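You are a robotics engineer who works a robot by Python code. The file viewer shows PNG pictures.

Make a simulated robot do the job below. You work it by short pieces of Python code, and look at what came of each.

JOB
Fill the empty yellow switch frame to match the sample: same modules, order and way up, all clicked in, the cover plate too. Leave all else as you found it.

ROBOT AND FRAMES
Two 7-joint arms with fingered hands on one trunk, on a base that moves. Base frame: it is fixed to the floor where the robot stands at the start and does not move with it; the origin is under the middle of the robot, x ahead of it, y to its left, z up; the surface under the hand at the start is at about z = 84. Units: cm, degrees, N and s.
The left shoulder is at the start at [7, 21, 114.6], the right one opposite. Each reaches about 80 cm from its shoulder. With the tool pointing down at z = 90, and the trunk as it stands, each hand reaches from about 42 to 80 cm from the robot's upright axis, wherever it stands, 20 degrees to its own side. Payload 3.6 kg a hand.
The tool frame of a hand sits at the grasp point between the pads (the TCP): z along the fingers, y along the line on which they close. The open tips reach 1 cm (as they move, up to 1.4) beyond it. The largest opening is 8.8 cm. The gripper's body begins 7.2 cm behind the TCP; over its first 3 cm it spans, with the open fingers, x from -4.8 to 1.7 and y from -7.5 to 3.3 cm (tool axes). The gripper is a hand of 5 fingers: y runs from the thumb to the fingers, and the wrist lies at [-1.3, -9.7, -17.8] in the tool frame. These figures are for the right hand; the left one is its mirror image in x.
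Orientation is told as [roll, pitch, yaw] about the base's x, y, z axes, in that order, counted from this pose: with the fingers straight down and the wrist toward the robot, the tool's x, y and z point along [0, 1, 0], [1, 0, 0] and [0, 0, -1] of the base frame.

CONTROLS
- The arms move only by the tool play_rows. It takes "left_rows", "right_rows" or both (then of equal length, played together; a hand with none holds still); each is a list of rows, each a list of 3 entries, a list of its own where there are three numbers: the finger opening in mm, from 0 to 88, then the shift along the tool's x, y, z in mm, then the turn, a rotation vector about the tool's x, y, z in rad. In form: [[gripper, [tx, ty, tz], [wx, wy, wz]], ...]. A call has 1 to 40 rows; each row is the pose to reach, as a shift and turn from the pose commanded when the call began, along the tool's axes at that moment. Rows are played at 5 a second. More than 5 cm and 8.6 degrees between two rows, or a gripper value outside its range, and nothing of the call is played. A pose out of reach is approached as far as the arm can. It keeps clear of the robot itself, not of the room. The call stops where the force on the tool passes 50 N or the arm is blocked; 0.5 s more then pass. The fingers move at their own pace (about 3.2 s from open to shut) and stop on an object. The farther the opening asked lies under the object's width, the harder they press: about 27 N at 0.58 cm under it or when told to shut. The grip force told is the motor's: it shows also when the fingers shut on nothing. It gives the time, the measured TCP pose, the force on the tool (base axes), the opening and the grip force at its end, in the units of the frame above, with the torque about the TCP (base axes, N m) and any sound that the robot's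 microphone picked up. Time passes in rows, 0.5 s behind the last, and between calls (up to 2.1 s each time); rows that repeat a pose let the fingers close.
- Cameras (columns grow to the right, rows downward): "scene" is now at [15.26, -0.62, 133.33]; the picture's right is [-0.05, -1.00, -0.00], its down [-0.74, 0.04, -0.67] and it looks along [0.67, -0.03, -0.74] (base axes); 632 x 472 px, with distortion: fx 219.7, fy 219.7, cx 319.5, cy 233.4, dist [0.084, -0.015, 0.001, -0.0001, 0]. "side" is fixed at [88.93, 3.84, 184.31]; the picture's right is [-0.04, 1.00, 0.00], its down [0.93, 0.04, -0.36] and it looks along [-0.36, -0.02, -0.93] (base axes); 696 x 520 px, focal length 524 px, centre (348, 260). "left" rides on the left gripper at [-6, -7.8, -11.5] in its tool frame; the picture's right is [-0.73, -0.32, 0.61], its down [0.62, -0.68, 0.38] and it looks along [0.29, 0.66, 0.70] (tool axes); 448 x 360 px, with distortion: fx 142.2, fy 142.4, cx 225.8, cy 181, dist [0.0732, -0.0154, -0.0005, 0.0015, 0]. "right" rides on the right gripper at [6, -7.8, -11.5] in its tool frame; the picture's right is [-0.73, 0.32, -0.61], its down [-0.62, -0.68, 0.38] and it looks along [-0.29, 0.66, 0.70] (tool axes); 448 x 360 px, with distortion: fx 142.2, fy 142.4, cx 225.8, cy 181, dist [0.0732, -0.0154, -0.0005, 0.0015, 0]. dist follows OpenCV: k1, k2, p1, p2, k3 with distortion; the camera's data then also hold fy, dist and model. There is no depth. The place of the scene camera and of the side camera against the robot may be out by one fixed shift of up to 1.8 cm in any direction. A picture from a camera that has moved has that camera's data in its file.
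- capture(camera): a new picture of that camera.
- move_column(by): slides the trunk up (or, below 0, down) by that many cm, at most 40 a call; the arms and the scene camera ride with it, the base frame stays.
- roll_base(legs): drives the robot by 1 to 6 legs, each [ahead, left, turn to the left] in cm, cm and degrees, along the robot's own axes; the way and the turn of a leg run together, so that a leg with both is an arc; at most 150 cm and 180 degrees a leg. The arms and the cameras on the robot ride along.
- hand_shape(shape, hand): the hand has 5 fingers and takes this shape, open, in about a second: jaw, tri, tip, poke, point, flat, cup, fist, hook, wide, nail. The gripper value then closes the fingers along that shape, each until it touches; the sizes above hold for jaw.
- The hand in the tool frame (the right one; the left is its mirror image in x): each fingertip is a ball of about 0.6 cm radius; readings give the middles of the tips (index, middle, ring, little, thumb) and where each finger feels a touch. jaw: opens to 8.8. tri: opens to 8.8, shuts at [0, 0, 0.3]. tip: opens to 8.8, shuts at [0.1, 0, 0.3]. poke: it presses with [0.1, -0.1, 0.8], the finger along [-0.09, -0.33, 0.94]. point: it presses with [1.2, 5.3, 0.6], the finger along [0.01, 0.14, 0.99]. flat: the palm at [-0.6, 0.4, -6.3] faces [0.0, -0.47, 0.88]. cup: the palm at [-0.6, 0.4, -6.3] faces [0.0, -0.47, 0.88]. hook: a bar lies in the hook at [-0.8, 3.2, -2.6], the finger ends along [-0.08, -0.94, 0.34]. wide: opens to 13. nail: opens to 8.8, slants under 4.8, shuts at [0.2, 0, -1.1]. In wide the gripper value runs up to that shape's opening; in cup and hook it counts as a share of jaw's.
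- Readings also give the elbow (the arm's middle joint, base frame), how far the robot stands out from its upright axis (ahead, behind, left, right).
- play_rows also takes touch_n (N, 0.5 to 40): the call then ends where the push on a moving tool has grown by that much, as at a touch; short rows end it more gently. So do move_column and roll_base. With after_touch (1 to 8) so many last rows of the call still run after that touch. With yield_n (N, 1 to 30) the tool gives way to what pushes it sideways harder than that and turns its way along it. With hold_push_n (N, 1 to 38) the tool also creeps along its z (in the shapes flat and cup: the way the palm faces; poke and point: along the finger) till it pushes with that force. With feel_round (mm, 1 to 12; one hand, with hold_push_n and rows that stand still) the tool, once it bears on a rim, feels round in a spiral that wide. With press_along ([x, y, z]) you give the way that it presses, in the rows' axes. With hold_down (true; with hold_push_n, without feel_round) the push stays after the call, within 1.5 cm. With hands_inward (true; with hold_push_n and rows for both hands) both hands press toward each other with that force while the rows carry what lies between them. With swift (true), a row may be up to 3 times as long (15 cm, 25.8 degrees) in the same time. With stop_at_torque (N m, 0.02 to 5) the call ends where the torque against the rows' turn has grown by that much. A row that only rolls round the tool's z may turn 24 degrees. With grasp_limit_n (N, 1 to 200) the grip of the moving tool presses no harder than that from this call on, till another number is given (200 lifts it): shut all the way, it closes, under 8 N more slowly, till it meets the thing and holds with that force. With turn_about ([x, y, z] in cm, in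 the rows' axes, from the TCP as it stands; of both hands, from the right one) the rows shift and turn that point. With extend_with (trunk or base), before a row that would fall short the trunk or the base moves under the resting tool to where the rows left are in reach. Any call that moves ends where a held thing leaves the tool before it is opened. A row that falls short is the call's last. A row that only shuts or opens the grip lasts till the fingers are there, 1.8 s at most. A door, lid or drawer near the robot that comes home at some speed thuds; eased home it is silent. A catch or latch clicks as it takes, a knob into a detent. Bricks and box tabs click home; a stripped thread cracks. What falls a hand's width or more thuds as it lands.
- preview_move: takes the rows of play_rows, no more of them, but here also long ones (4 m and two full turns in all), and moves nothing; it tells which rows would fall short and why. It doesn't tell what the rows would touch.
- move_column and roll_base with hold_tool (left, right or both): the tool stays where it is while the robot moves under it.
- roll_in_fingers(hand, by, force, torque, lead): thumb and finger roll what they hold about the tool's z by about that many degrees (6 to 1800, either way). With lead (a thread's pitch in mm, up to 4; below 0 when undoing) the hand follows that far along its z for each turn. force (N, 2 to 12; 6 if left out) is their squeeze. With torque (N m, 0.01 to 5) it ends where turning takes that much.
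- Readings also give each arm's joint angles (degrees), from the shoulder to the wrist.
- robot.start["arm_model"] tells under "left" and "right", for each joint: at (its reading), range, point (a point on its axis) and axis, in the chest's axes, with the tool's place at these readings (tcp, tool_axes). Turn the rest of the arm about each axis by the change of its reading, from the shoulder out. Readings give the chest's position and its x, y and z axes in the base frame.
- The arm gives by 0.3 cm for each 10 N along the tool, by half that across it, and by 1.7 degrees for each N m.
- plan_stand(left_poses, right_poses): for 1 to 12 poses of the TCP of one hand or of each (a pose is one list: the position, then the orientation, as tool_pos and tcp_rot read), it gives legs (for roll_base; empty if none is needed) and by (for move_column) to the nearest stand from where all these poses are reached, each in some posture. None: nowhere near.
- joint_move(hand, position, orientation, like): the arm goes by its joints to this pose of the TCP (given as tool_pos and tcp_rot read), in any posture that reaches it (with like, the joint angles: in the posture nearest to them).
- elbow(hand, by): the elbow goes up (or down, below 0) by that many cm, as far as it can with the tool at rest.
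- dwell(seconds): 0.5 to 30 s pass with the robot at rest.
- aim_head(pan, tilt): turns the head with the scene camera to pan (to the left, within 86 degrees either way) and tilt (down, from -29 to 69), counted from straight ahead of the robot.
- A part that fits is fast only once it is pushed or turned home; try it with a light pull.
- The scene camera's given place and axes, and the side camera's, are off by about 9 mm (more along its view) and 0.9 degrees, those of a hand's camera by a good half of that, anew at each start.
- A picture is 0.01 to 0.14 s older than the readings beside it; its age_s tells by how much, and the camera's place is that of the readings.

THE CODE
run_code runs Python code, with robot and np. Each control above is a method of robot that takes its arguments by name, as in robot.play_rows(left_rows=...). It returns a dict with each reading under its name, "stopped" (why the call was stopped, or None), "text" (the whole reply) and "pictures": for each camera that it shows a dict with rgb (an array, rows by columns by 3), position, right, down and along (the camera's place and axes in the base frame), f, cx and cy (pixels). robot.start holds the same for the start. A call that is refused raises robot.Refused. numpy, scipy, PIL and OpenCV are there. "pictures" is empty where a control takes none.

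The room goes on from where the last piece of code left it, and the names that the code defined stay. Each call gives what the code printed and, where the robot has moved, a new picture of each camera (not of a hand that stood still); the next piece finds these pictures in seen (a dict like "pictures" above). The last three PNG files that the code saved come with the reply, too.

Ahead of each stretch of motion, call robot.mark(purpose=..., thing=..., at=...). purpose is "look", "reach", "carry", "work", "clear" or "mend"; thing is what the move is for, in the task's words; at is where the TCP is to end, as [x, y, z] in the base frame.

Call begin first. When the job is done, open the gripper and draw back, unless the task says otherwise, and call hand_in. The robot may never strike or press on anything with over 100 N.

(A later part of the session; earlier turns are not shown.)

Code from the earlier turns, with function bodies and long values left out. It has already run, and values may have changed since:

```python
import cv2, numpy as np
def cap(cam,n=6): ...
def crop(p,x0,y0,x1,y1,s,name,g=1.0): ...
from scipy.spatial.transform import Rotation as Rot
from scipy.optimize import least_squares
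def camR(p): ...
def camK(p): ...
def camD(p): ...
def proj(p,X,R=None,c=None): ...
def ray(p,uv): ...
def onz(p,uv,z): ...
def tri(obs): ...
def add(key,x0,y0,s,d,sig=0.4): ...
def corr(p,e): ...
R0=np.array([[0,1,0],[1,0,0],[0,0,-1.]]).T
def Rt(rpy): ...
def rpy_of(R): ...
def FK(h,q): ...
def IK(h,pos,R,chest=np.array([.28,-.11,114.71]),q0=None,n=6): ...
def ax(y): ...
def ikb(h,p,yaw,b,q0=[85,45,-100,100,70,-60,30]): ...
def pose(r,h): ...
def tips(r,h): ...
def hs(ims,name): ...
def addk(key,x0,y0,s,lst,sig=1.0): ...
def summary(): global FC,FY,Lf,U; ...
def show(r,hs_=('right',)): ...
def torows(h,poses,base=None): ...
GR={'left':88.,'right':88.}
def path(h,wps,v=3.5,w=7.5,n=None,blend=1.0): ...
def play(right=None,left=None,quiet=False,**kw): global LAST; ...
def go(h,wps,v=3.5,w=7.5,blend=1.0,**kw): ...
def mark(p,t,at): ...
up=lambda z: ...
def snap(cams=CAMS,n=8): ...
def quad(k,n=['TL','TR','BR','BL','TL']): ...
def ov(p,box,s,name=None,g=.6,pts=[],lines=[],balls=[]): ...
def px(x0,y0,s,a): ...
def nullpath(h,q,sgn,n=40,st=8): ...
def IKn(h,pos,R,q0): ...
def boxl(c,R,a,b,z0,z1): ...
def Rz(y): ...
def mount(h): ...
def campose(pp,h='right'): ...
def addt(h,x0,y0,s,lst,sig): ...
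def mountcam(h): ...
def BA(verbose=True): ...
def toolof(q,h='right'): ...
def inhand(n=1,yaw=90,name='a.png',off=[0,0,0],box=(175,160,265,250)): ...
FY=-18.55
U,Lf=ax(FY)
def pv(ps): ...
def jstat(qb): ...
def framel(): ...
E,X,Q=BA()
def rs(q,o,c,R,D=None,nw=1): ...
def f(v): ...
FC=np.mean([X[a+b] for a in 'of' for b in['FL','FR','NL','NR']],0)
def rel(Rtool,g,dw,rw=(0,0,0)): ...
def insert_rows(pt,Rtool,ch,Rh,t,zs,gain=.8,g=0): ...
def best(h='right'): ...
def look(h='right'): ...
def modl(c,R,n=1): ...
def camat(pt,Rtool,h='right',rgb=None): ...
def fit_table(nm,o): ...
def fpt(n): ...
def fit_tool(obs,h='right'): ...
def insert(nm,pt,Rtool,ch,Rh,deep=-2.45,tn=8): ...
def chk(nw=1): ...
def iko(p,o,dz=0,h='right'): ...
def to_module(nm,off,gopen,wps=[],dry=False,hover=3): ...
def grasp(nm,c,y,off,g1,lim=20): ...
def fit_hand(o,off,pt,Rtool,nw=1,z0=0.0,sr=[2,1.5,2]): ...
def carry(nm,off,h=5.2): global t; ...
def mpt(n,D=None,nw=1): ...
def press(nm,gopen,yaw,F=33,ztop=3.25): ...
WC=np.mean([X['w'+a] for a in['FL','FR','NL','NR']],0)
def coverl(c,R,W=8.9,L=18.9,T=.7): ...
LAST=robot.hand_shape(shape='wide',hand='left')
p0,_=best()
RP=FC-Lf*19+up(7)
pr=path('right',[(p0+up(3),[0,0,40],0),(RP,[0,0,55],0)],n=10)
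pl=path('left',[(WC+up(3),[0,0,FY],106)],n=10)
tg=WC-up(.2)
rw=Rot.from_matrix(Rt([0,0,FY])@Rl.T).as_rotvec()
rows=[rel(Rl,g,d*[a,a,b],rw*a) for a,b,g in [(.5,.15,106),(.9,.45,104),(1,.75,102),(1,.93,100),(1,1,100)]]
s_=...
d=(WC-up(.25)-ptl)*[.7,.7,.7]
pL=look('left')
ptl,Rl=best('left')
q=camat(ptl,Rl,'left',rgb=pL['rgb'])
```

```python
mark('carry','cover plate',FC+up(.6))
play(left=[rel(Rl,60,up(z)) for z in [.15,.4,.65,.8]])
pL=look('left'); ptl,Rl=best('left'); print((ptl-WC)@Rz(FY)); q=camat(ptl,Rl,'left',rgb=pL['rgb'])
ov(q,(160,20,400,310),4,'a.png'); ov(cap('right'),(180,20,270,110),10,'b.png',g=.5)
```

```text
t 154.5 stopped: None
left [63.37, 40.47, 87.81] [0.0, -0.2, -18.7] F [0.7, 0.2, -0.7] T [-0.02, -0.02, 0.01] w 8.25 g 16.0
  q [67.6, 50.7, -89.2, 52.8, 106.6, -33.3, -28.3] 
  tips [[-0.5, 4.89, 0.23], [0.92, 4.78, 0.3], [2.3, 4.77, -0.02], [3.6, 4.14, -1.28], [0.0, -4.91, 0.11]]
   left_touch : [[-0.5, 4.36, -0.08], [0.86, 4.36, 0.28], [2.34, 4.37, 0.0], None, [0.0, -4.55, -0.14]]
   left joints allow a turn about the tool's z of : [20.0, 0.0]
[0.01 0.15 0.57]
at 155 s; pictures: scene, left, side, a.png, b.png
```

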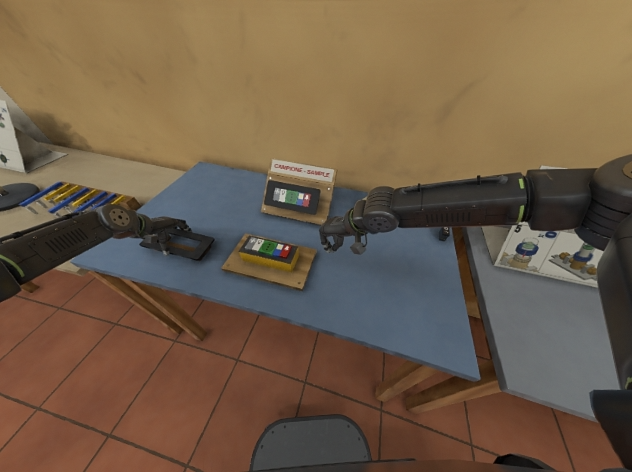

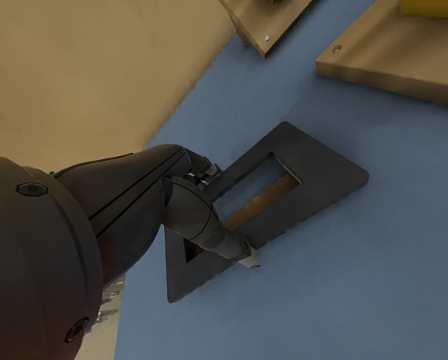

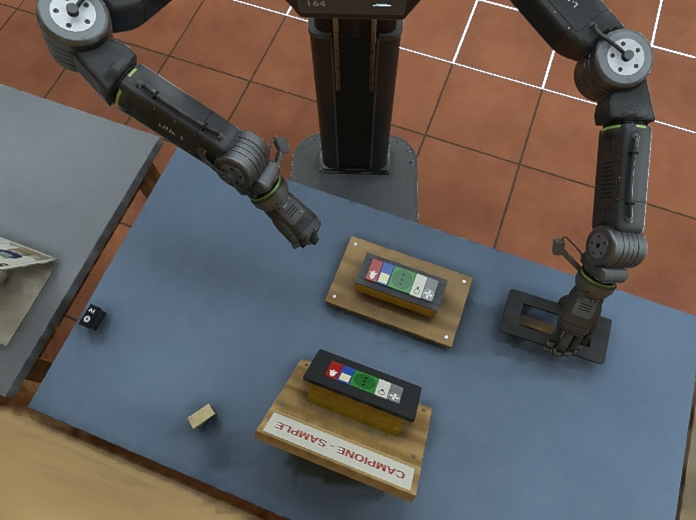

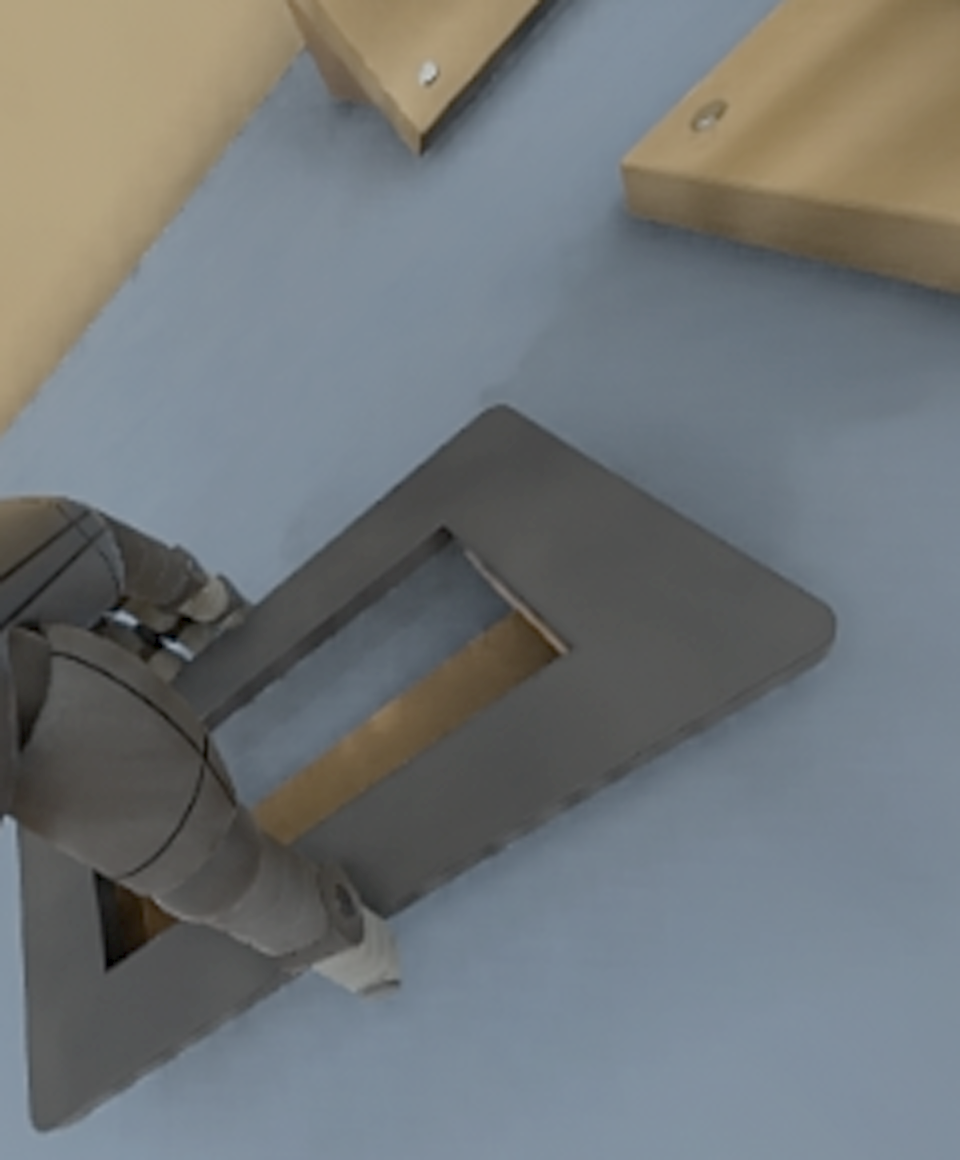

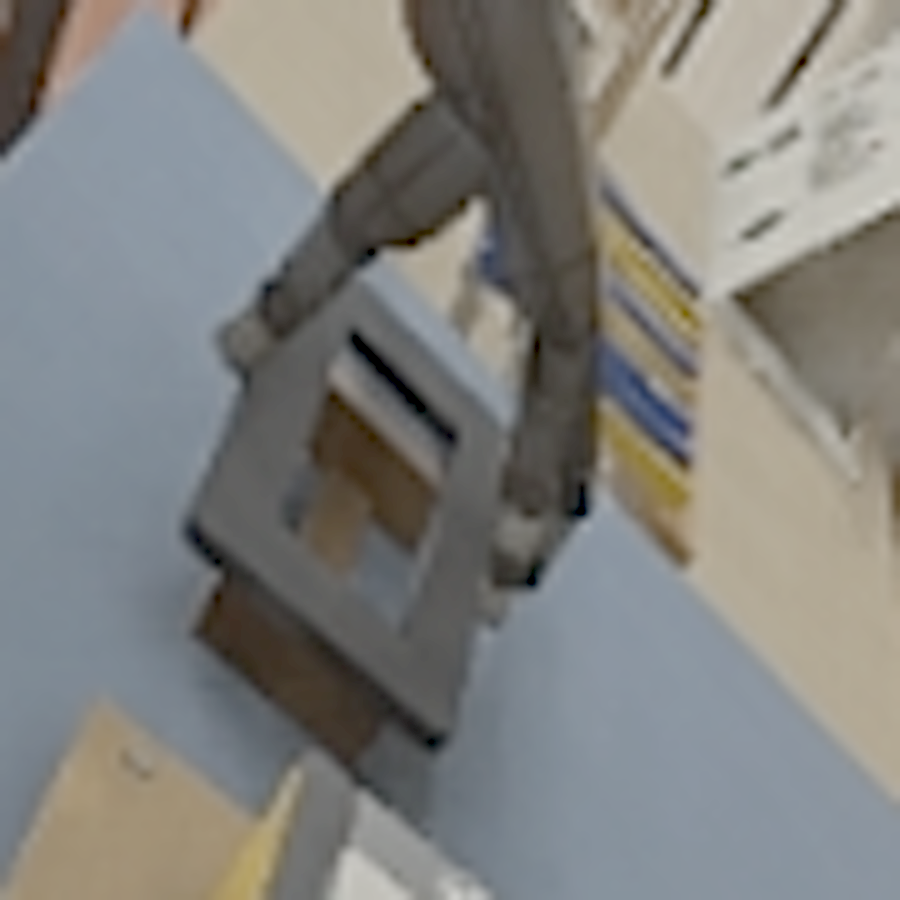

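```python
WD=np.array([4.44,13.22])
def wpt(n): return np.array([(1 if n[1]=='F' else -1)*WD[0]/2,(1 if n[2]=='L' else -1)*WD[1]/2,0])
def fit_cover(views,ptl,Rl,pr=True):
    # views: (camera, x0,y0,s, points, edges)
    def P_(v): return ptl+Rl@v[:3],Rl@Rot.from_rotvec(np.radians(v[3:])).as_matrix()@R0.T
    def f(v):
        c,R=P_(v); r=[]
        for q,x0,y0,s,pts,eds in views:
            for n,a in pts.items(): r+=list((proj(q,c+R@wpt(n))[0]-px(x0,y0,s,a))/.4)
            for n,a in eds:
                k,val={'F':(0,4.47),'N':(0,-4.47),'L':(1,9.56),'R':(1,-9.56),'f':(0,WD[0]/2),'n':(0,-WD[0]/2)}[n]
                L_=np.zeros((200,3)); L_[:,k]=val; L_[:,1-k]=np.linspace(-1,1,200)*(9.5 if k==0 else 4.4)
                uv=proj(q,c+L_@R.T); a_=px(x0,y0,s,a); i=np.clip(np.argmin(np.linalg.norm(uv-a_,axis=1)),0,198); tv=uv[i+1]-uv[i]; tv/=np.linalg.norm(tv); e=a_-uv[i]
                r.append((tv[0]*e[1]-tv[1]*e[0])/.6)
        return np.r_[r,(v[:3]-[0,-.05,-.15])/[.5,.1,.15],v[3:]/[3,8,3]]
    s=least_squares(f,np.zeros(6)); c,R=P_(s.x)
    if pr: print('in hand',s.x,'res',s.fun[:-6]); print('vs frame',(c-FC)@Rz(FY),Rot.from_matrix(Rz(FY).T@R).as_euler('xyz',degrees=True))
    return c,R
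fit_cover([(q,160,20,4,dict(wFR=(441,516),wNR=(563,641),wNL=(117,973)),[])],ptl,Rl)
cc,Rc=fit_cover([(q,160,20,4,dict(wFR=(445,524),wNR=(570,652),wNL=(106,974)),[])],ptl,Rl)
ov(q,(160,20,400,310),4,'a.png',lines=coverl(cc,Rc))
```

```text
in hand [ 0.05 -0.06 -0.15  2.69 -2.83  0.53] res [-0.49  0.14  0.37 -0.01 -0.01 -0.18]
vs frame [-3.09 30.1  -2.75] [-2.84  2.45 -0.72]
in hand [ 0.07 -0.07 -0.15  0.29  0.8   0.44] res [-0.15  0.07  0.1  -0.04  0.   -0.08]
vs frame [-3.09 30.12 -2.74] [ 0.81  0.06 -0.57]
at 155 s; pictures: a.png
```

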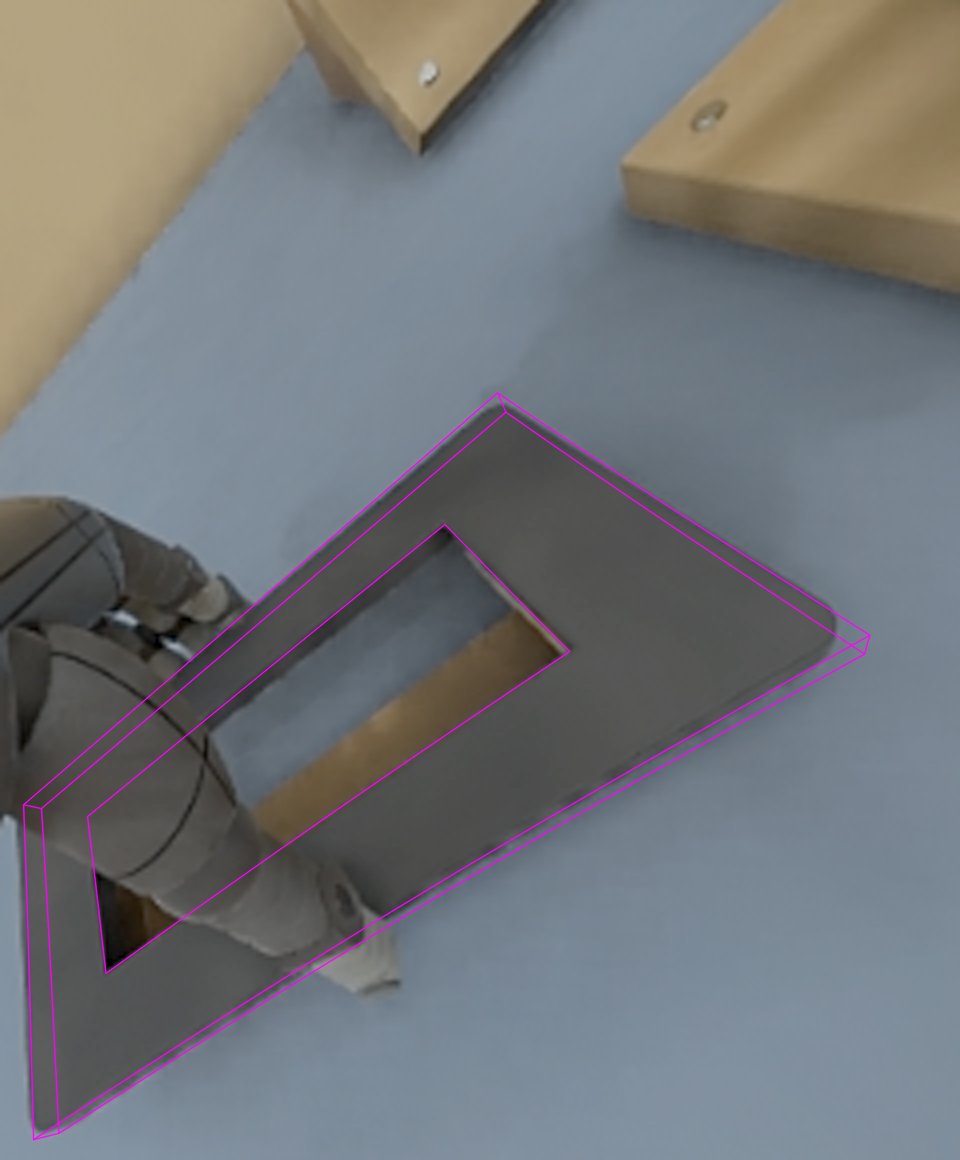

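```python
play(left=[rel(Rl,60,up(z)-Lf*l) for z,l in [(.5,0),(1.6,0),(3.1,.3),(4.6,1),(5.8,2),(6.4,3)]])
pL=look('left'); ptl,Rl=best('left'); print((ptl-WC)@Rz(FY)); q=camat(ptl,Rl,'left',rgb=pL['rgb'])
ov(q,(160,20,400,310),4,'a.png'); pR=look('right'); ov(pR,(170,0,270,170),7,'b.png',g=.5)
sd=cap('side'); ov(sd,(480,270,630,380),8,'c.png',g=.5)
```

```text
t 156.3 stopped: None
left [62.51, 37.78, 94.01] [0.1, -0.2, -18.7] F [0.0, -0.4, -0.7] T [0.01, -0.02, 0.0] w 8.13 g 15.9
  q [79.0, 57.5, -97.1, 70.1, 95.5, -35.4, -9.1] 
  tips [[-0.44, 4.91, 0.15], [0.98, 4.74, 0.33], [2.26, 4.66, -0.08], [3.6, 4.14, -1.28], [0.0, -4.91, 0.11]]
   left_touch : [[-0.47, 4.39, -0.07], [1.0, 4.35, 0.2], [2.26, 4.33, 0.05], None, [-0.04, -4.45, -0.04]]
   left joints allow a turn about the tool's z of : [40.0, 0.0]
[-0.   -2.71  6.91]
at 156 s; pictures: scene, left, side, a.png, b.png, c.png
```

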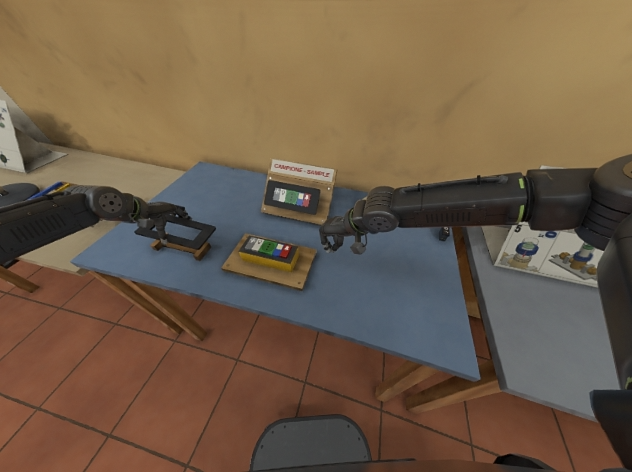

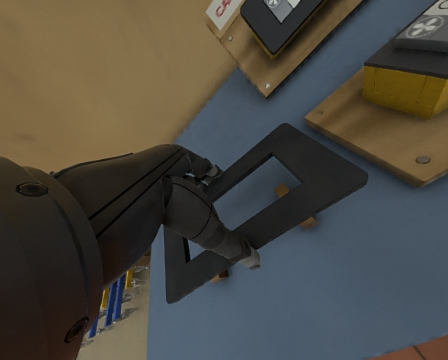

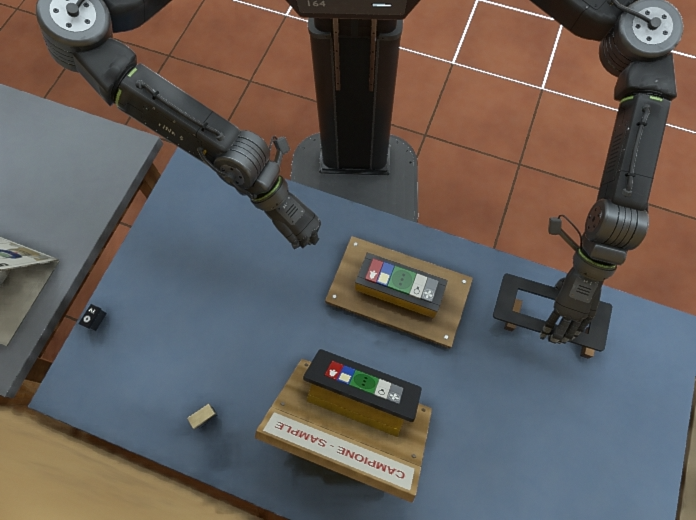

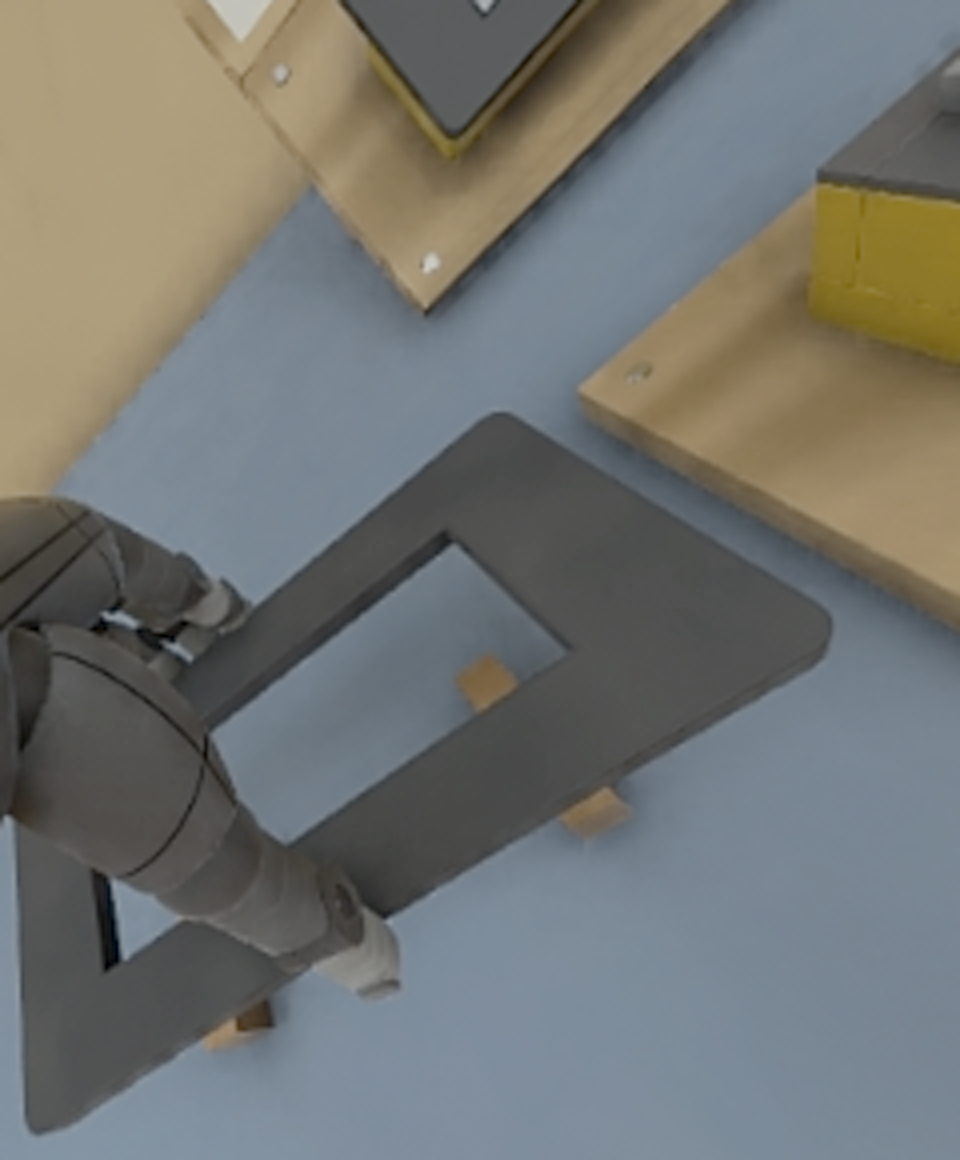

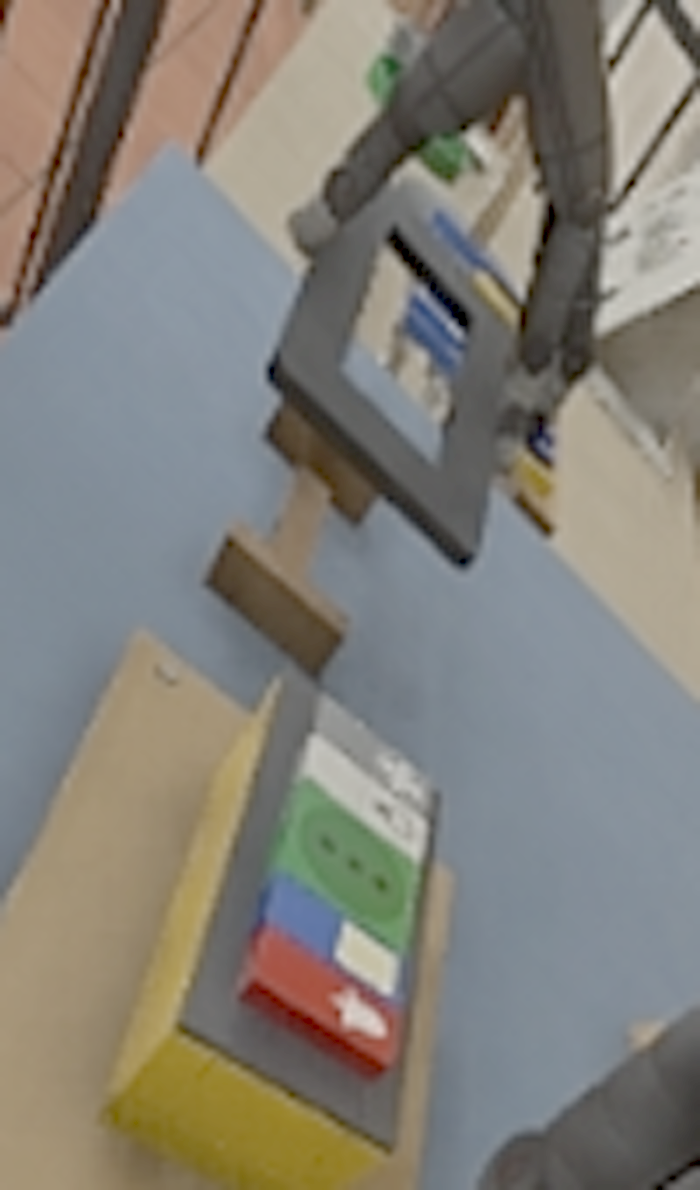

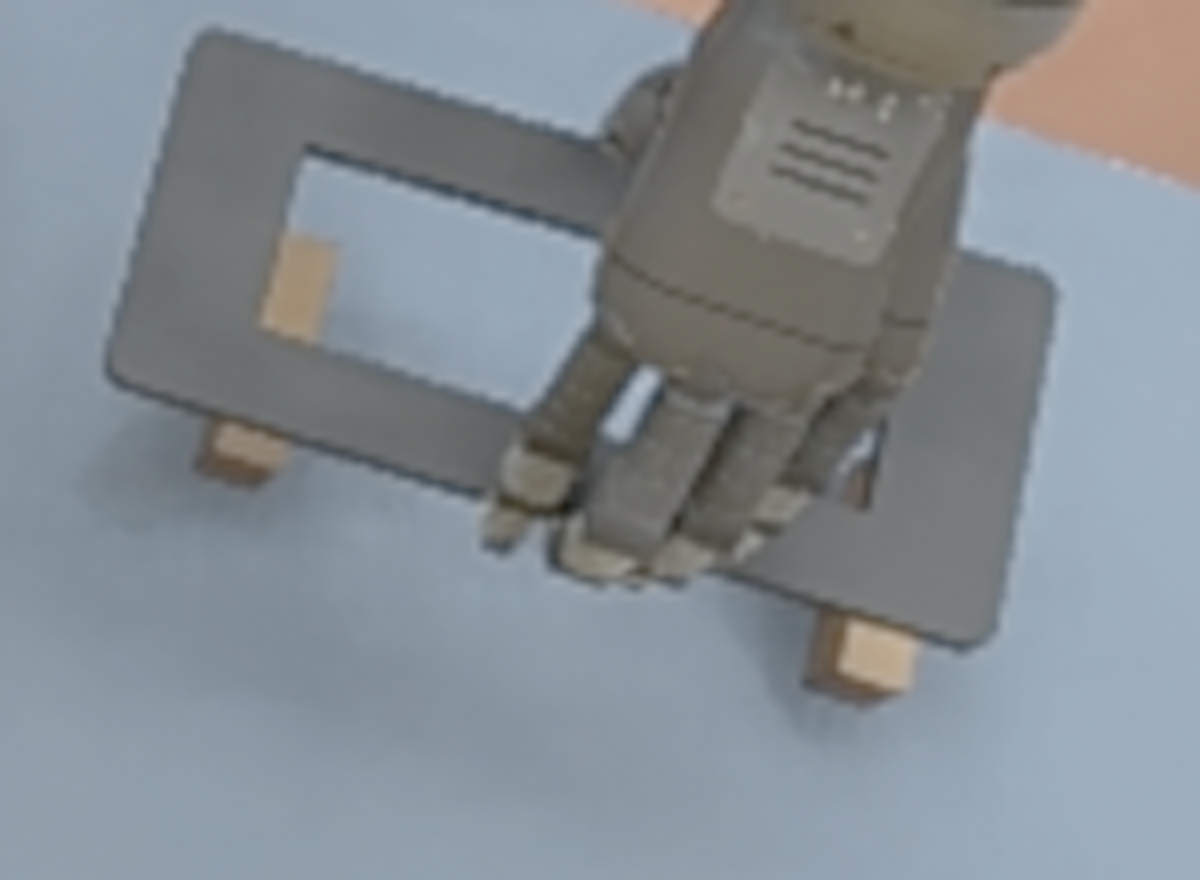

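```python
ptr,Rr=fit_tool([(170,0,7,dict(sNL=(167,671),fNL=(283,668),fNR=(180,1021),fFR=(392,1144),gc=(354,864),bNL=(141,626))),(0,0,1,dict(sNR=(165,167.8)))])
qr=camat(ptr,Rr,rgb=pR['rgb'])
cc,Rc=fit_cover([(q,160,20,4,dict(wFR=(447,528),wNR=(573,650),wNL=(103,975)),[]),(qr,170,0,7,dict(wNL=(393,222),wFL=(474,313),wFR=(438,464),wNR=(342,370)),[]),(Q['side0'],480,270,8,dict(wNR=(306,143),wFR=(259,327),wFL=(869,513)),[])],ptl,Rl)
e=Rot.from_matrix(Rz(FY).T@Rc).as_euler('xyz',degrees=True); assert np.abs(e).max()<6
dR=Rz(FY)@Rc.T; og_=rpy_of(dR@Rl); offs=dR@(cc-ptl); print(og_,offs)
ps=path('left',[(FC+Lf*12+up(4.2),og_,60),(FC+up(3.8)-offs,og_,60),(FC+up(2.8)-offs,og_,60)],v=2.6)
play(left=torows('left',ps,(ptl,Rl)))
pL=look('left'); pR=look('right'); ptl,Rl=best('left'); print((ptl-FC)@Rz(FY)); q=camat(ptl,Rl,'left',rgb=pL['rgb'])
ov(q,(160,20,420,310),4,'a.png');  ov(pR,(160,70,260,185),9,'b.png',g=.5)
sd=cap('side'); ov(sd,(315,228,485,355),8,'c.png',g=.5)
```

```text
tool corr [ 0.01 -0.05  0.11  0.07  0.06 -0.12] res [ 0.    0.15  0.7  -0.07  0.16  0.08  0.77  0.36  0.12  0.26 -0.42 -0.08 -1.39 -0.73]
in hand [-0.03  0.   -0.05 -0.26  3.82 -0.83] res [ 0.77 -0.26  1.11 -0.59  0.71 -0.65 -0.53 -1.22 -0.04 -0.28  0.51  1.31 -0.28 -0.77  2.01  1.77  2.17 -0.3   1.17  0.68]
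vs frame [-3.03 27.15  3.5 ] [ 3.92 -0.52  0.68]
[ -3.82   0.23 -19.39] [-0.01 -0.03  0.06]
t 160.2 stopped: None
left [56.73, 10.79, 93.42] [-3.7, 0.2, -19.5] F [0.1, -0.8, 0.0] T [0.0, 0.03, -0.01] w 8.65 g 15.8
  q [80.7, 40.5, -101.8, 98.2, 50.7, -45.8, 57.2] 
  tips [[-0.44, 4.91, 0.15], [0.88, 4.86, 0.24], [2.29, 4.78, 0.04], [3.6, 4.14, -1.28], [-0.04, -4.96, 0.2]]
   left_touch : [[-0.52, 4.47, 0.0], [0.88, 4.35, 0.32], [2.34, 4.37, 0.0], None, [0.03, -4.53, -0.06]]
   left joints allow a turn about the tool's z of : [20.0, -110.0]
[ 0.16 -0.28  2.74]
at 160 s; pictures: scene, left, side, a.png, b.png, c.png
```

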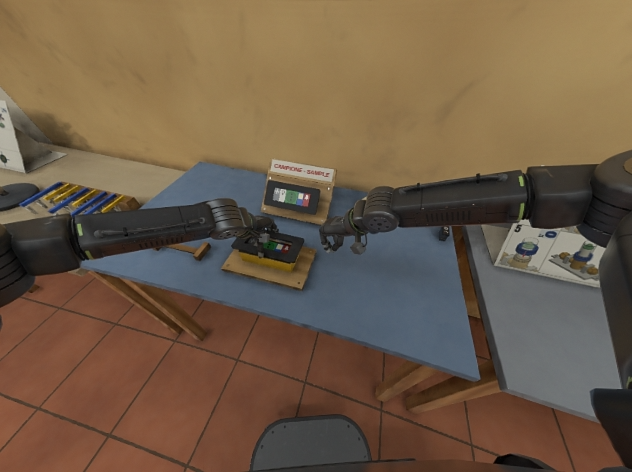

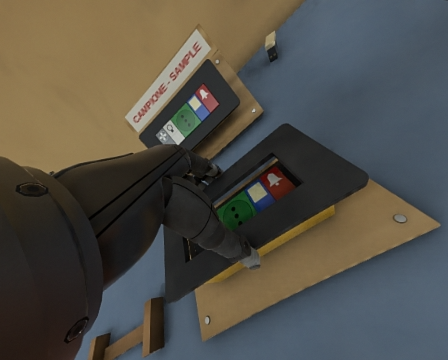

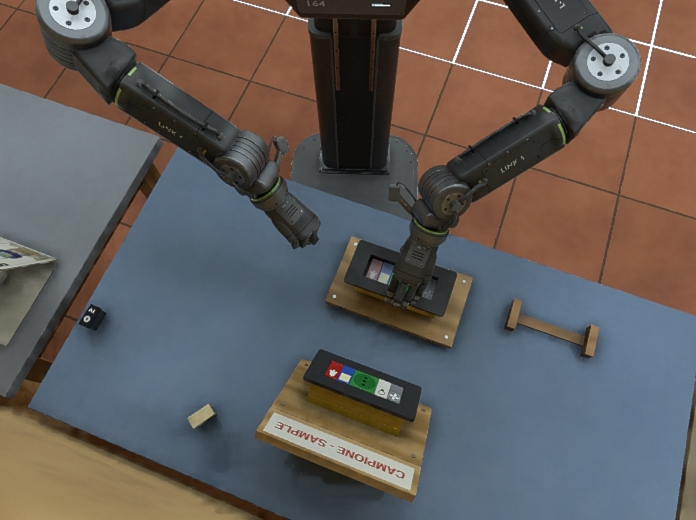

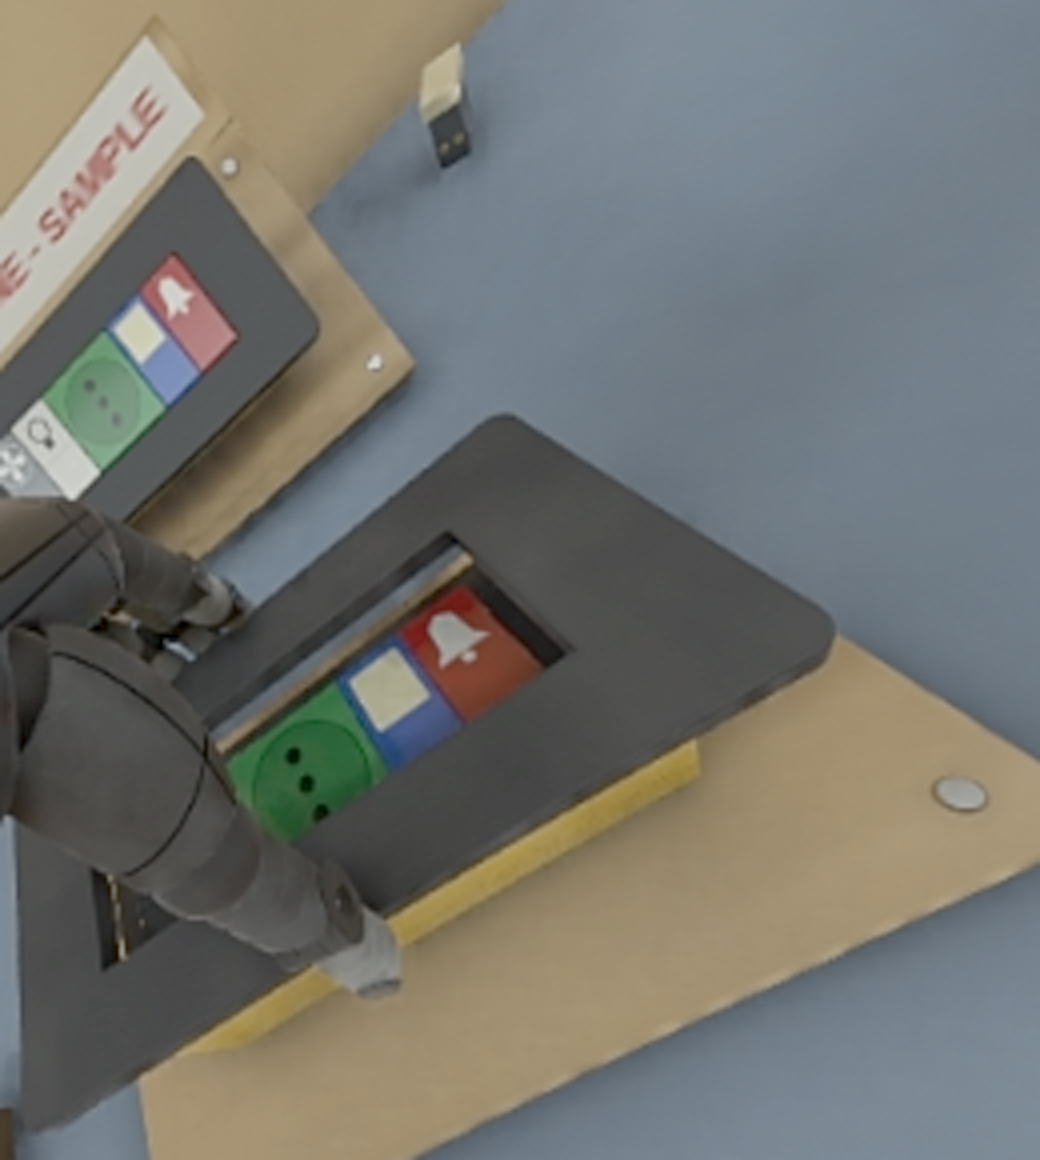

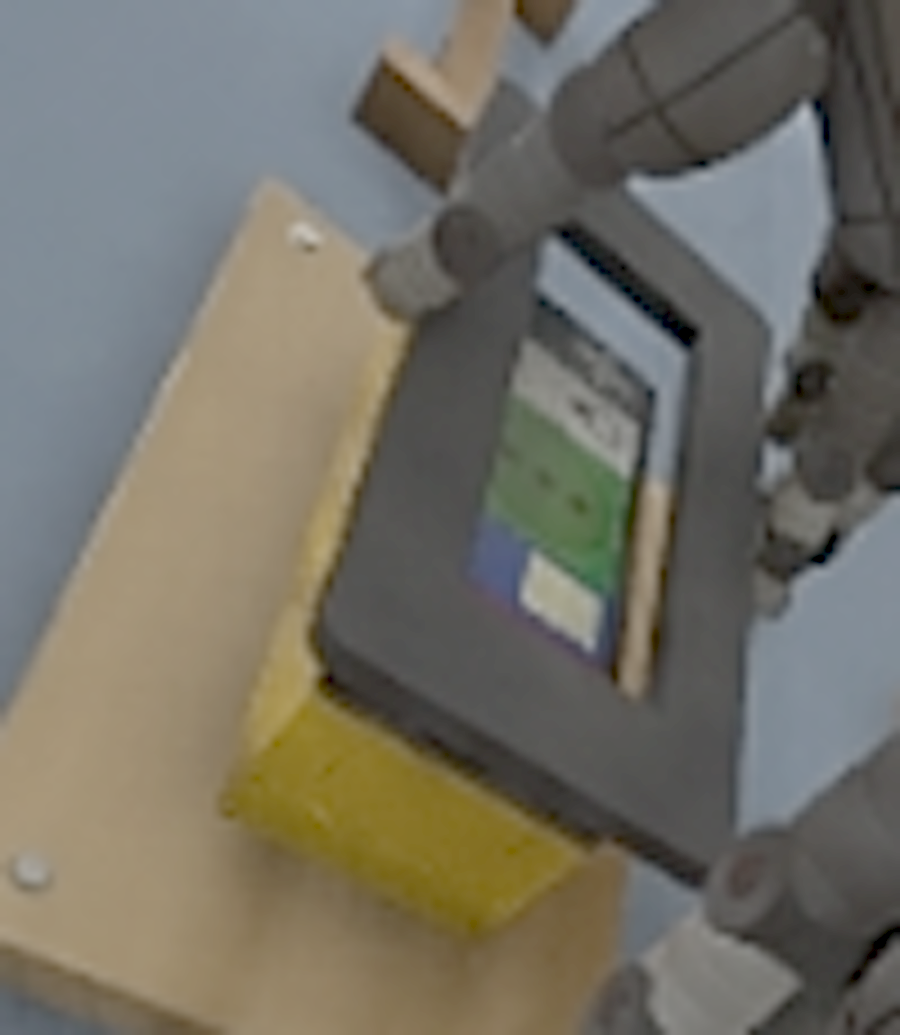

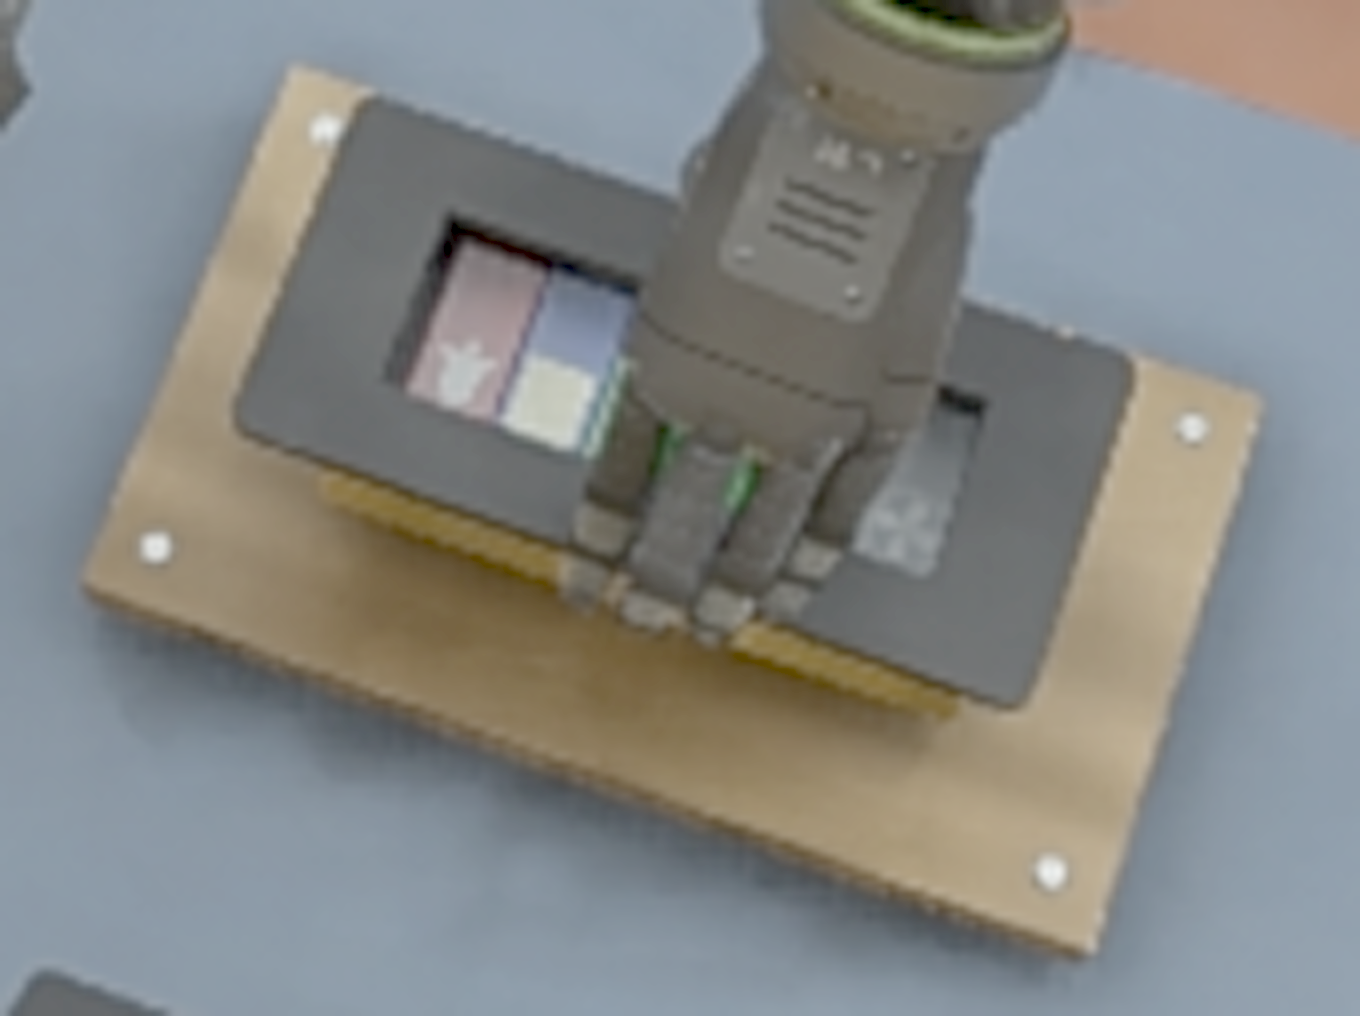

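```python
X['rFR']=FC+up(.83)+U*2.195-Lf*6.5
ptl,Rl=fit_tool([(160,20,4,dict(sNR=(961,794),mNR=(376,362),mFR=(230,165),gc=(307,783),rFR=(465,582))),(0,0,1,dict(sNL=(208,320.5)))],'left'); q=camat(ptl,Rl,'left',rgb=pL['rgb'])
ptr,Rr=fit_tool([(170,0,7,dict(sNL=(167,671),fNL=(283,668),fNR=(180,1021),fFR=(392,1144),gc=(354,864),bNL=(141,626))),(160,70,9,dict(sNR=(31,869)))]); qr=camat(ptr,Rr,rgb=pR['rgb'])
VL=(q,160,20,4,dict(wFR=(448,529),wNR=(576,651),wNL=(103,972)),[])
VR=(qr,160,70,9,dict(wFL=(701,326),wFR=(648,703),wNR=(467,574)),[])
VS=(Q['side0'],315,228,8,dict(wNR=(448,212),wFR=(385,381),wFL=(935,578),wNL=(991,398)),[])
fit_cover([VL,VR],ptl,Rl); fit_cover([VS,VR],ptl,Rl)
cc,Rc=fit_cover([VL,VR,VS],ptl,Rl)
qs=dict(Q['side0']); qs['rgb']=sd['rgb']
ov(qs,(335,228,465,330),9,'a.png',lines=coverl(cc,Rc)); ov(qr,(160,70,260,185),9,'b.png',g=.5,lines=coverl(cc,Rc))
```

```text
tool corr [-0.02 -0.02  0.12 -0.13 -0.01  0.01] res [ 0.36 -0.2   0.07 -0.05 -0.35 -0.09  0.43 -0.21 -0.64  0.83 -0.28 -0.16]
tool corr [ 0.05 -0.04  0.13  0.06 -0.02  0.  ] res [-0.04  0.08  0.63 -0.13 -0.06 -0.22  0.52  0.15 -0.03  0.12 -0.44 -0.14 -0.1   0.13]
in hand [-0.04  0.01 -0.03  0.36  3.93 -0.53] res [ 1.29  0.36 -0.33  0.17 -0.16  0.59  0.27  0.29  2.39  0.33 -0.27 -0.19]
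vs frame [ 0.16 -0.34  2.9 ] [ 0.12  0.52 -0.42]
in hand [ 0.03  0.01  0.    1.93  4.54 -0.76] res [ 1.15 -0.29  0.06 -0.12 -0.74 -1.07  0.64  0.27 -0.06 -0.09  1.12  1.04 -0.28 -0.16]
vs frame [ 0.15 -0.27  2.86] [ 0.74  2.09 -0.23]
in hand [-0.02  0.02 -0.01  0.41  4.06 -0.67] res [ 0.82  0.84 -0.99  0.19 -0.24  0.84  0.19  0.19  2.37  0.62 -0.18  0.29  0.46 -0.51 -0.68 -0.85 -1.5  -1.21 -0.29  0.63]
vs frame [ 0.17 -0.32  2.88] [ 0.25  0.57 -0.28]
at 160 s; pictures: a.png, b.png
```

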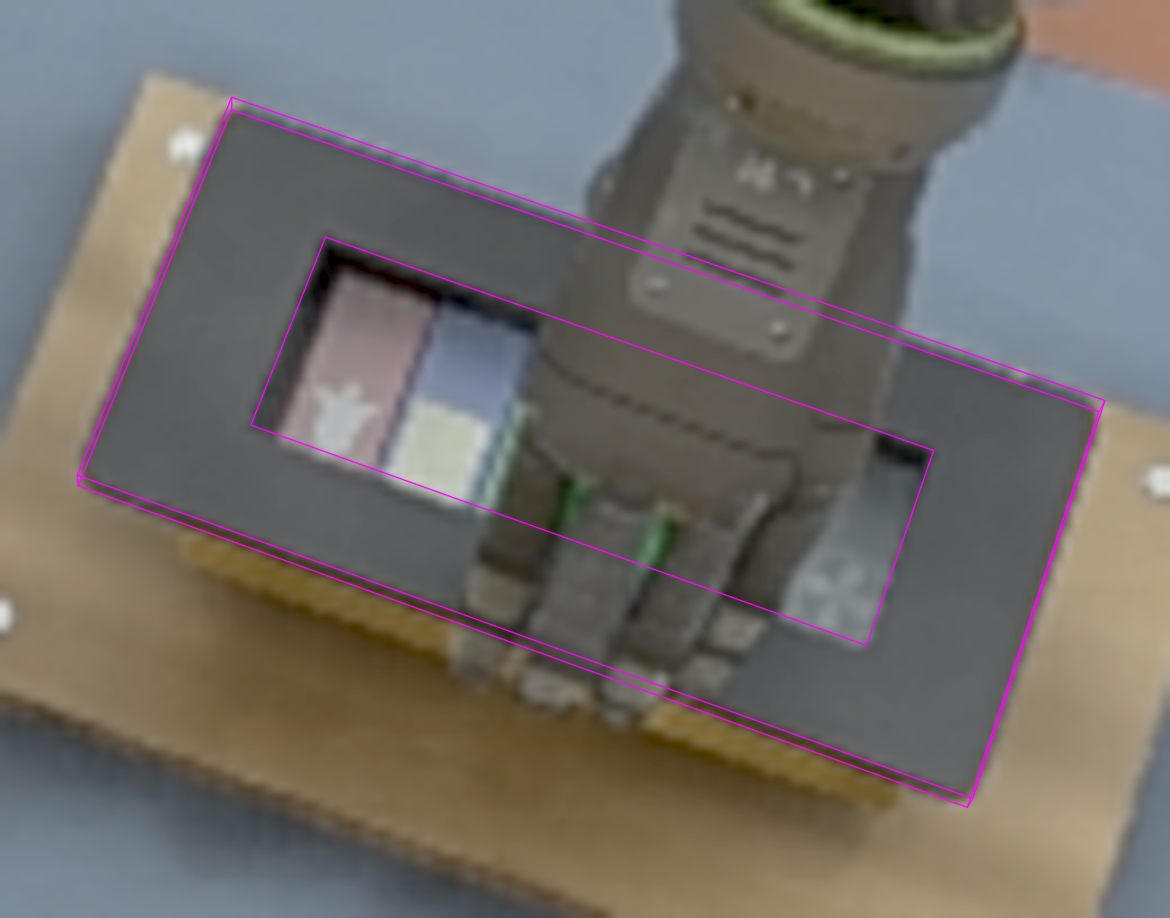

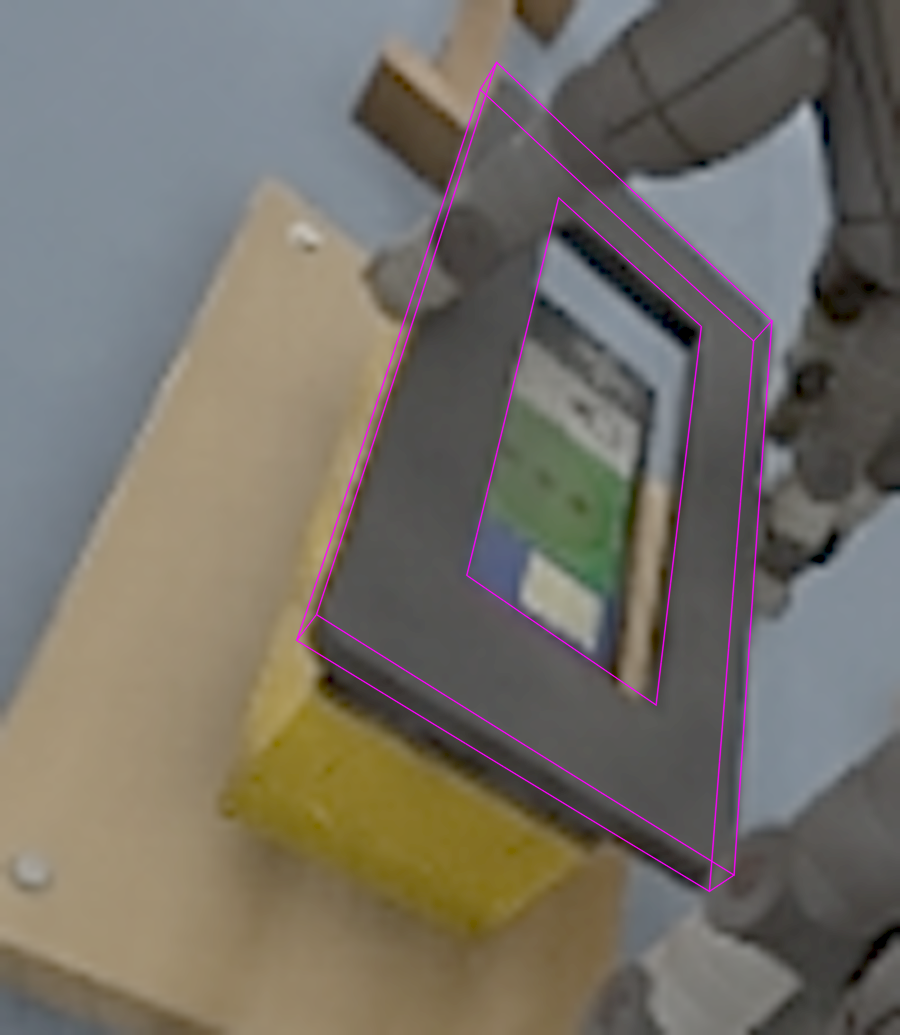

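```python
rw=Rot.from_matrix(Rz(FY)@Rc.T).as_rotvec(); d=(FC-cc)*[1,1,0]; z0=(cc-FC)[2]
mark('carry','cover plate',FC+up(.75))
play(left=[rel(Rl,60,d*a+up(z-z0),rw*a) for a,z in [(.6,2.65),(1,2.35),(1,2.05),(1,1.85),(1,1.7),(1,1.55),(1,1.4),(1,1.25),(1,1.1),(1,.95),(1,.8),(1,.7)]],touch_n=4)
pL=look('left'); pR=look('right'); ptl,Rl=best('left'); print((ptl-FC)@Rz(FY)); q=camat(ptl,Rl,'left',rgb=pL['rgb'])
ov(q,(160,20,420,310),4,'a.png');  ov(pR,(160,70,260,185),9,'b.png',g=.5)
sd=cap('side'); ov(sd,(315,228,485,355),8,'c.png',g=.5)
```

```text
t 162.2 stopped: stopped in row 8 (left hand): the force on the tool changed by as much as was asked; the commanded pose now lies on the row's line, as far along as the tool got
left [56.77, 11.11, 92.29] [-4.0, 0.0, -19.0] F [0.6, -1.0, 1.4] T [-0.04, 0.05, 0.03] w 8.64 g 16.4
  q [79.1, 40.9, -101.7, 97.6, 49.2, -44.6, 57.7] 
  tips [[-0.44, 4.91, 0.15], [0.97, 4.72, 0.26], [2.29, 4.78, 0.04], [3.6, 4.14, -1.28], [0.09, -4.99, 0.21]]
   left_touch : [[-0.49, 4.37, -0.03], [0.93, 4.38, 0.35], [2.31, 4.44, 0.04], None, [0.09, -4.5, -0.09]]
   left joints allow a turn about the tool's z of : [20.0, -120.0]
   stopped in row 8 (left hand) : the force on the tool changed by as much as was asked; the commanded pose now lies on the row's line, as far along as the tool got
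[0.03 0.11 1.66]
at 162 s; pictures: scene, left, side, a.png, b.png, c.png
```

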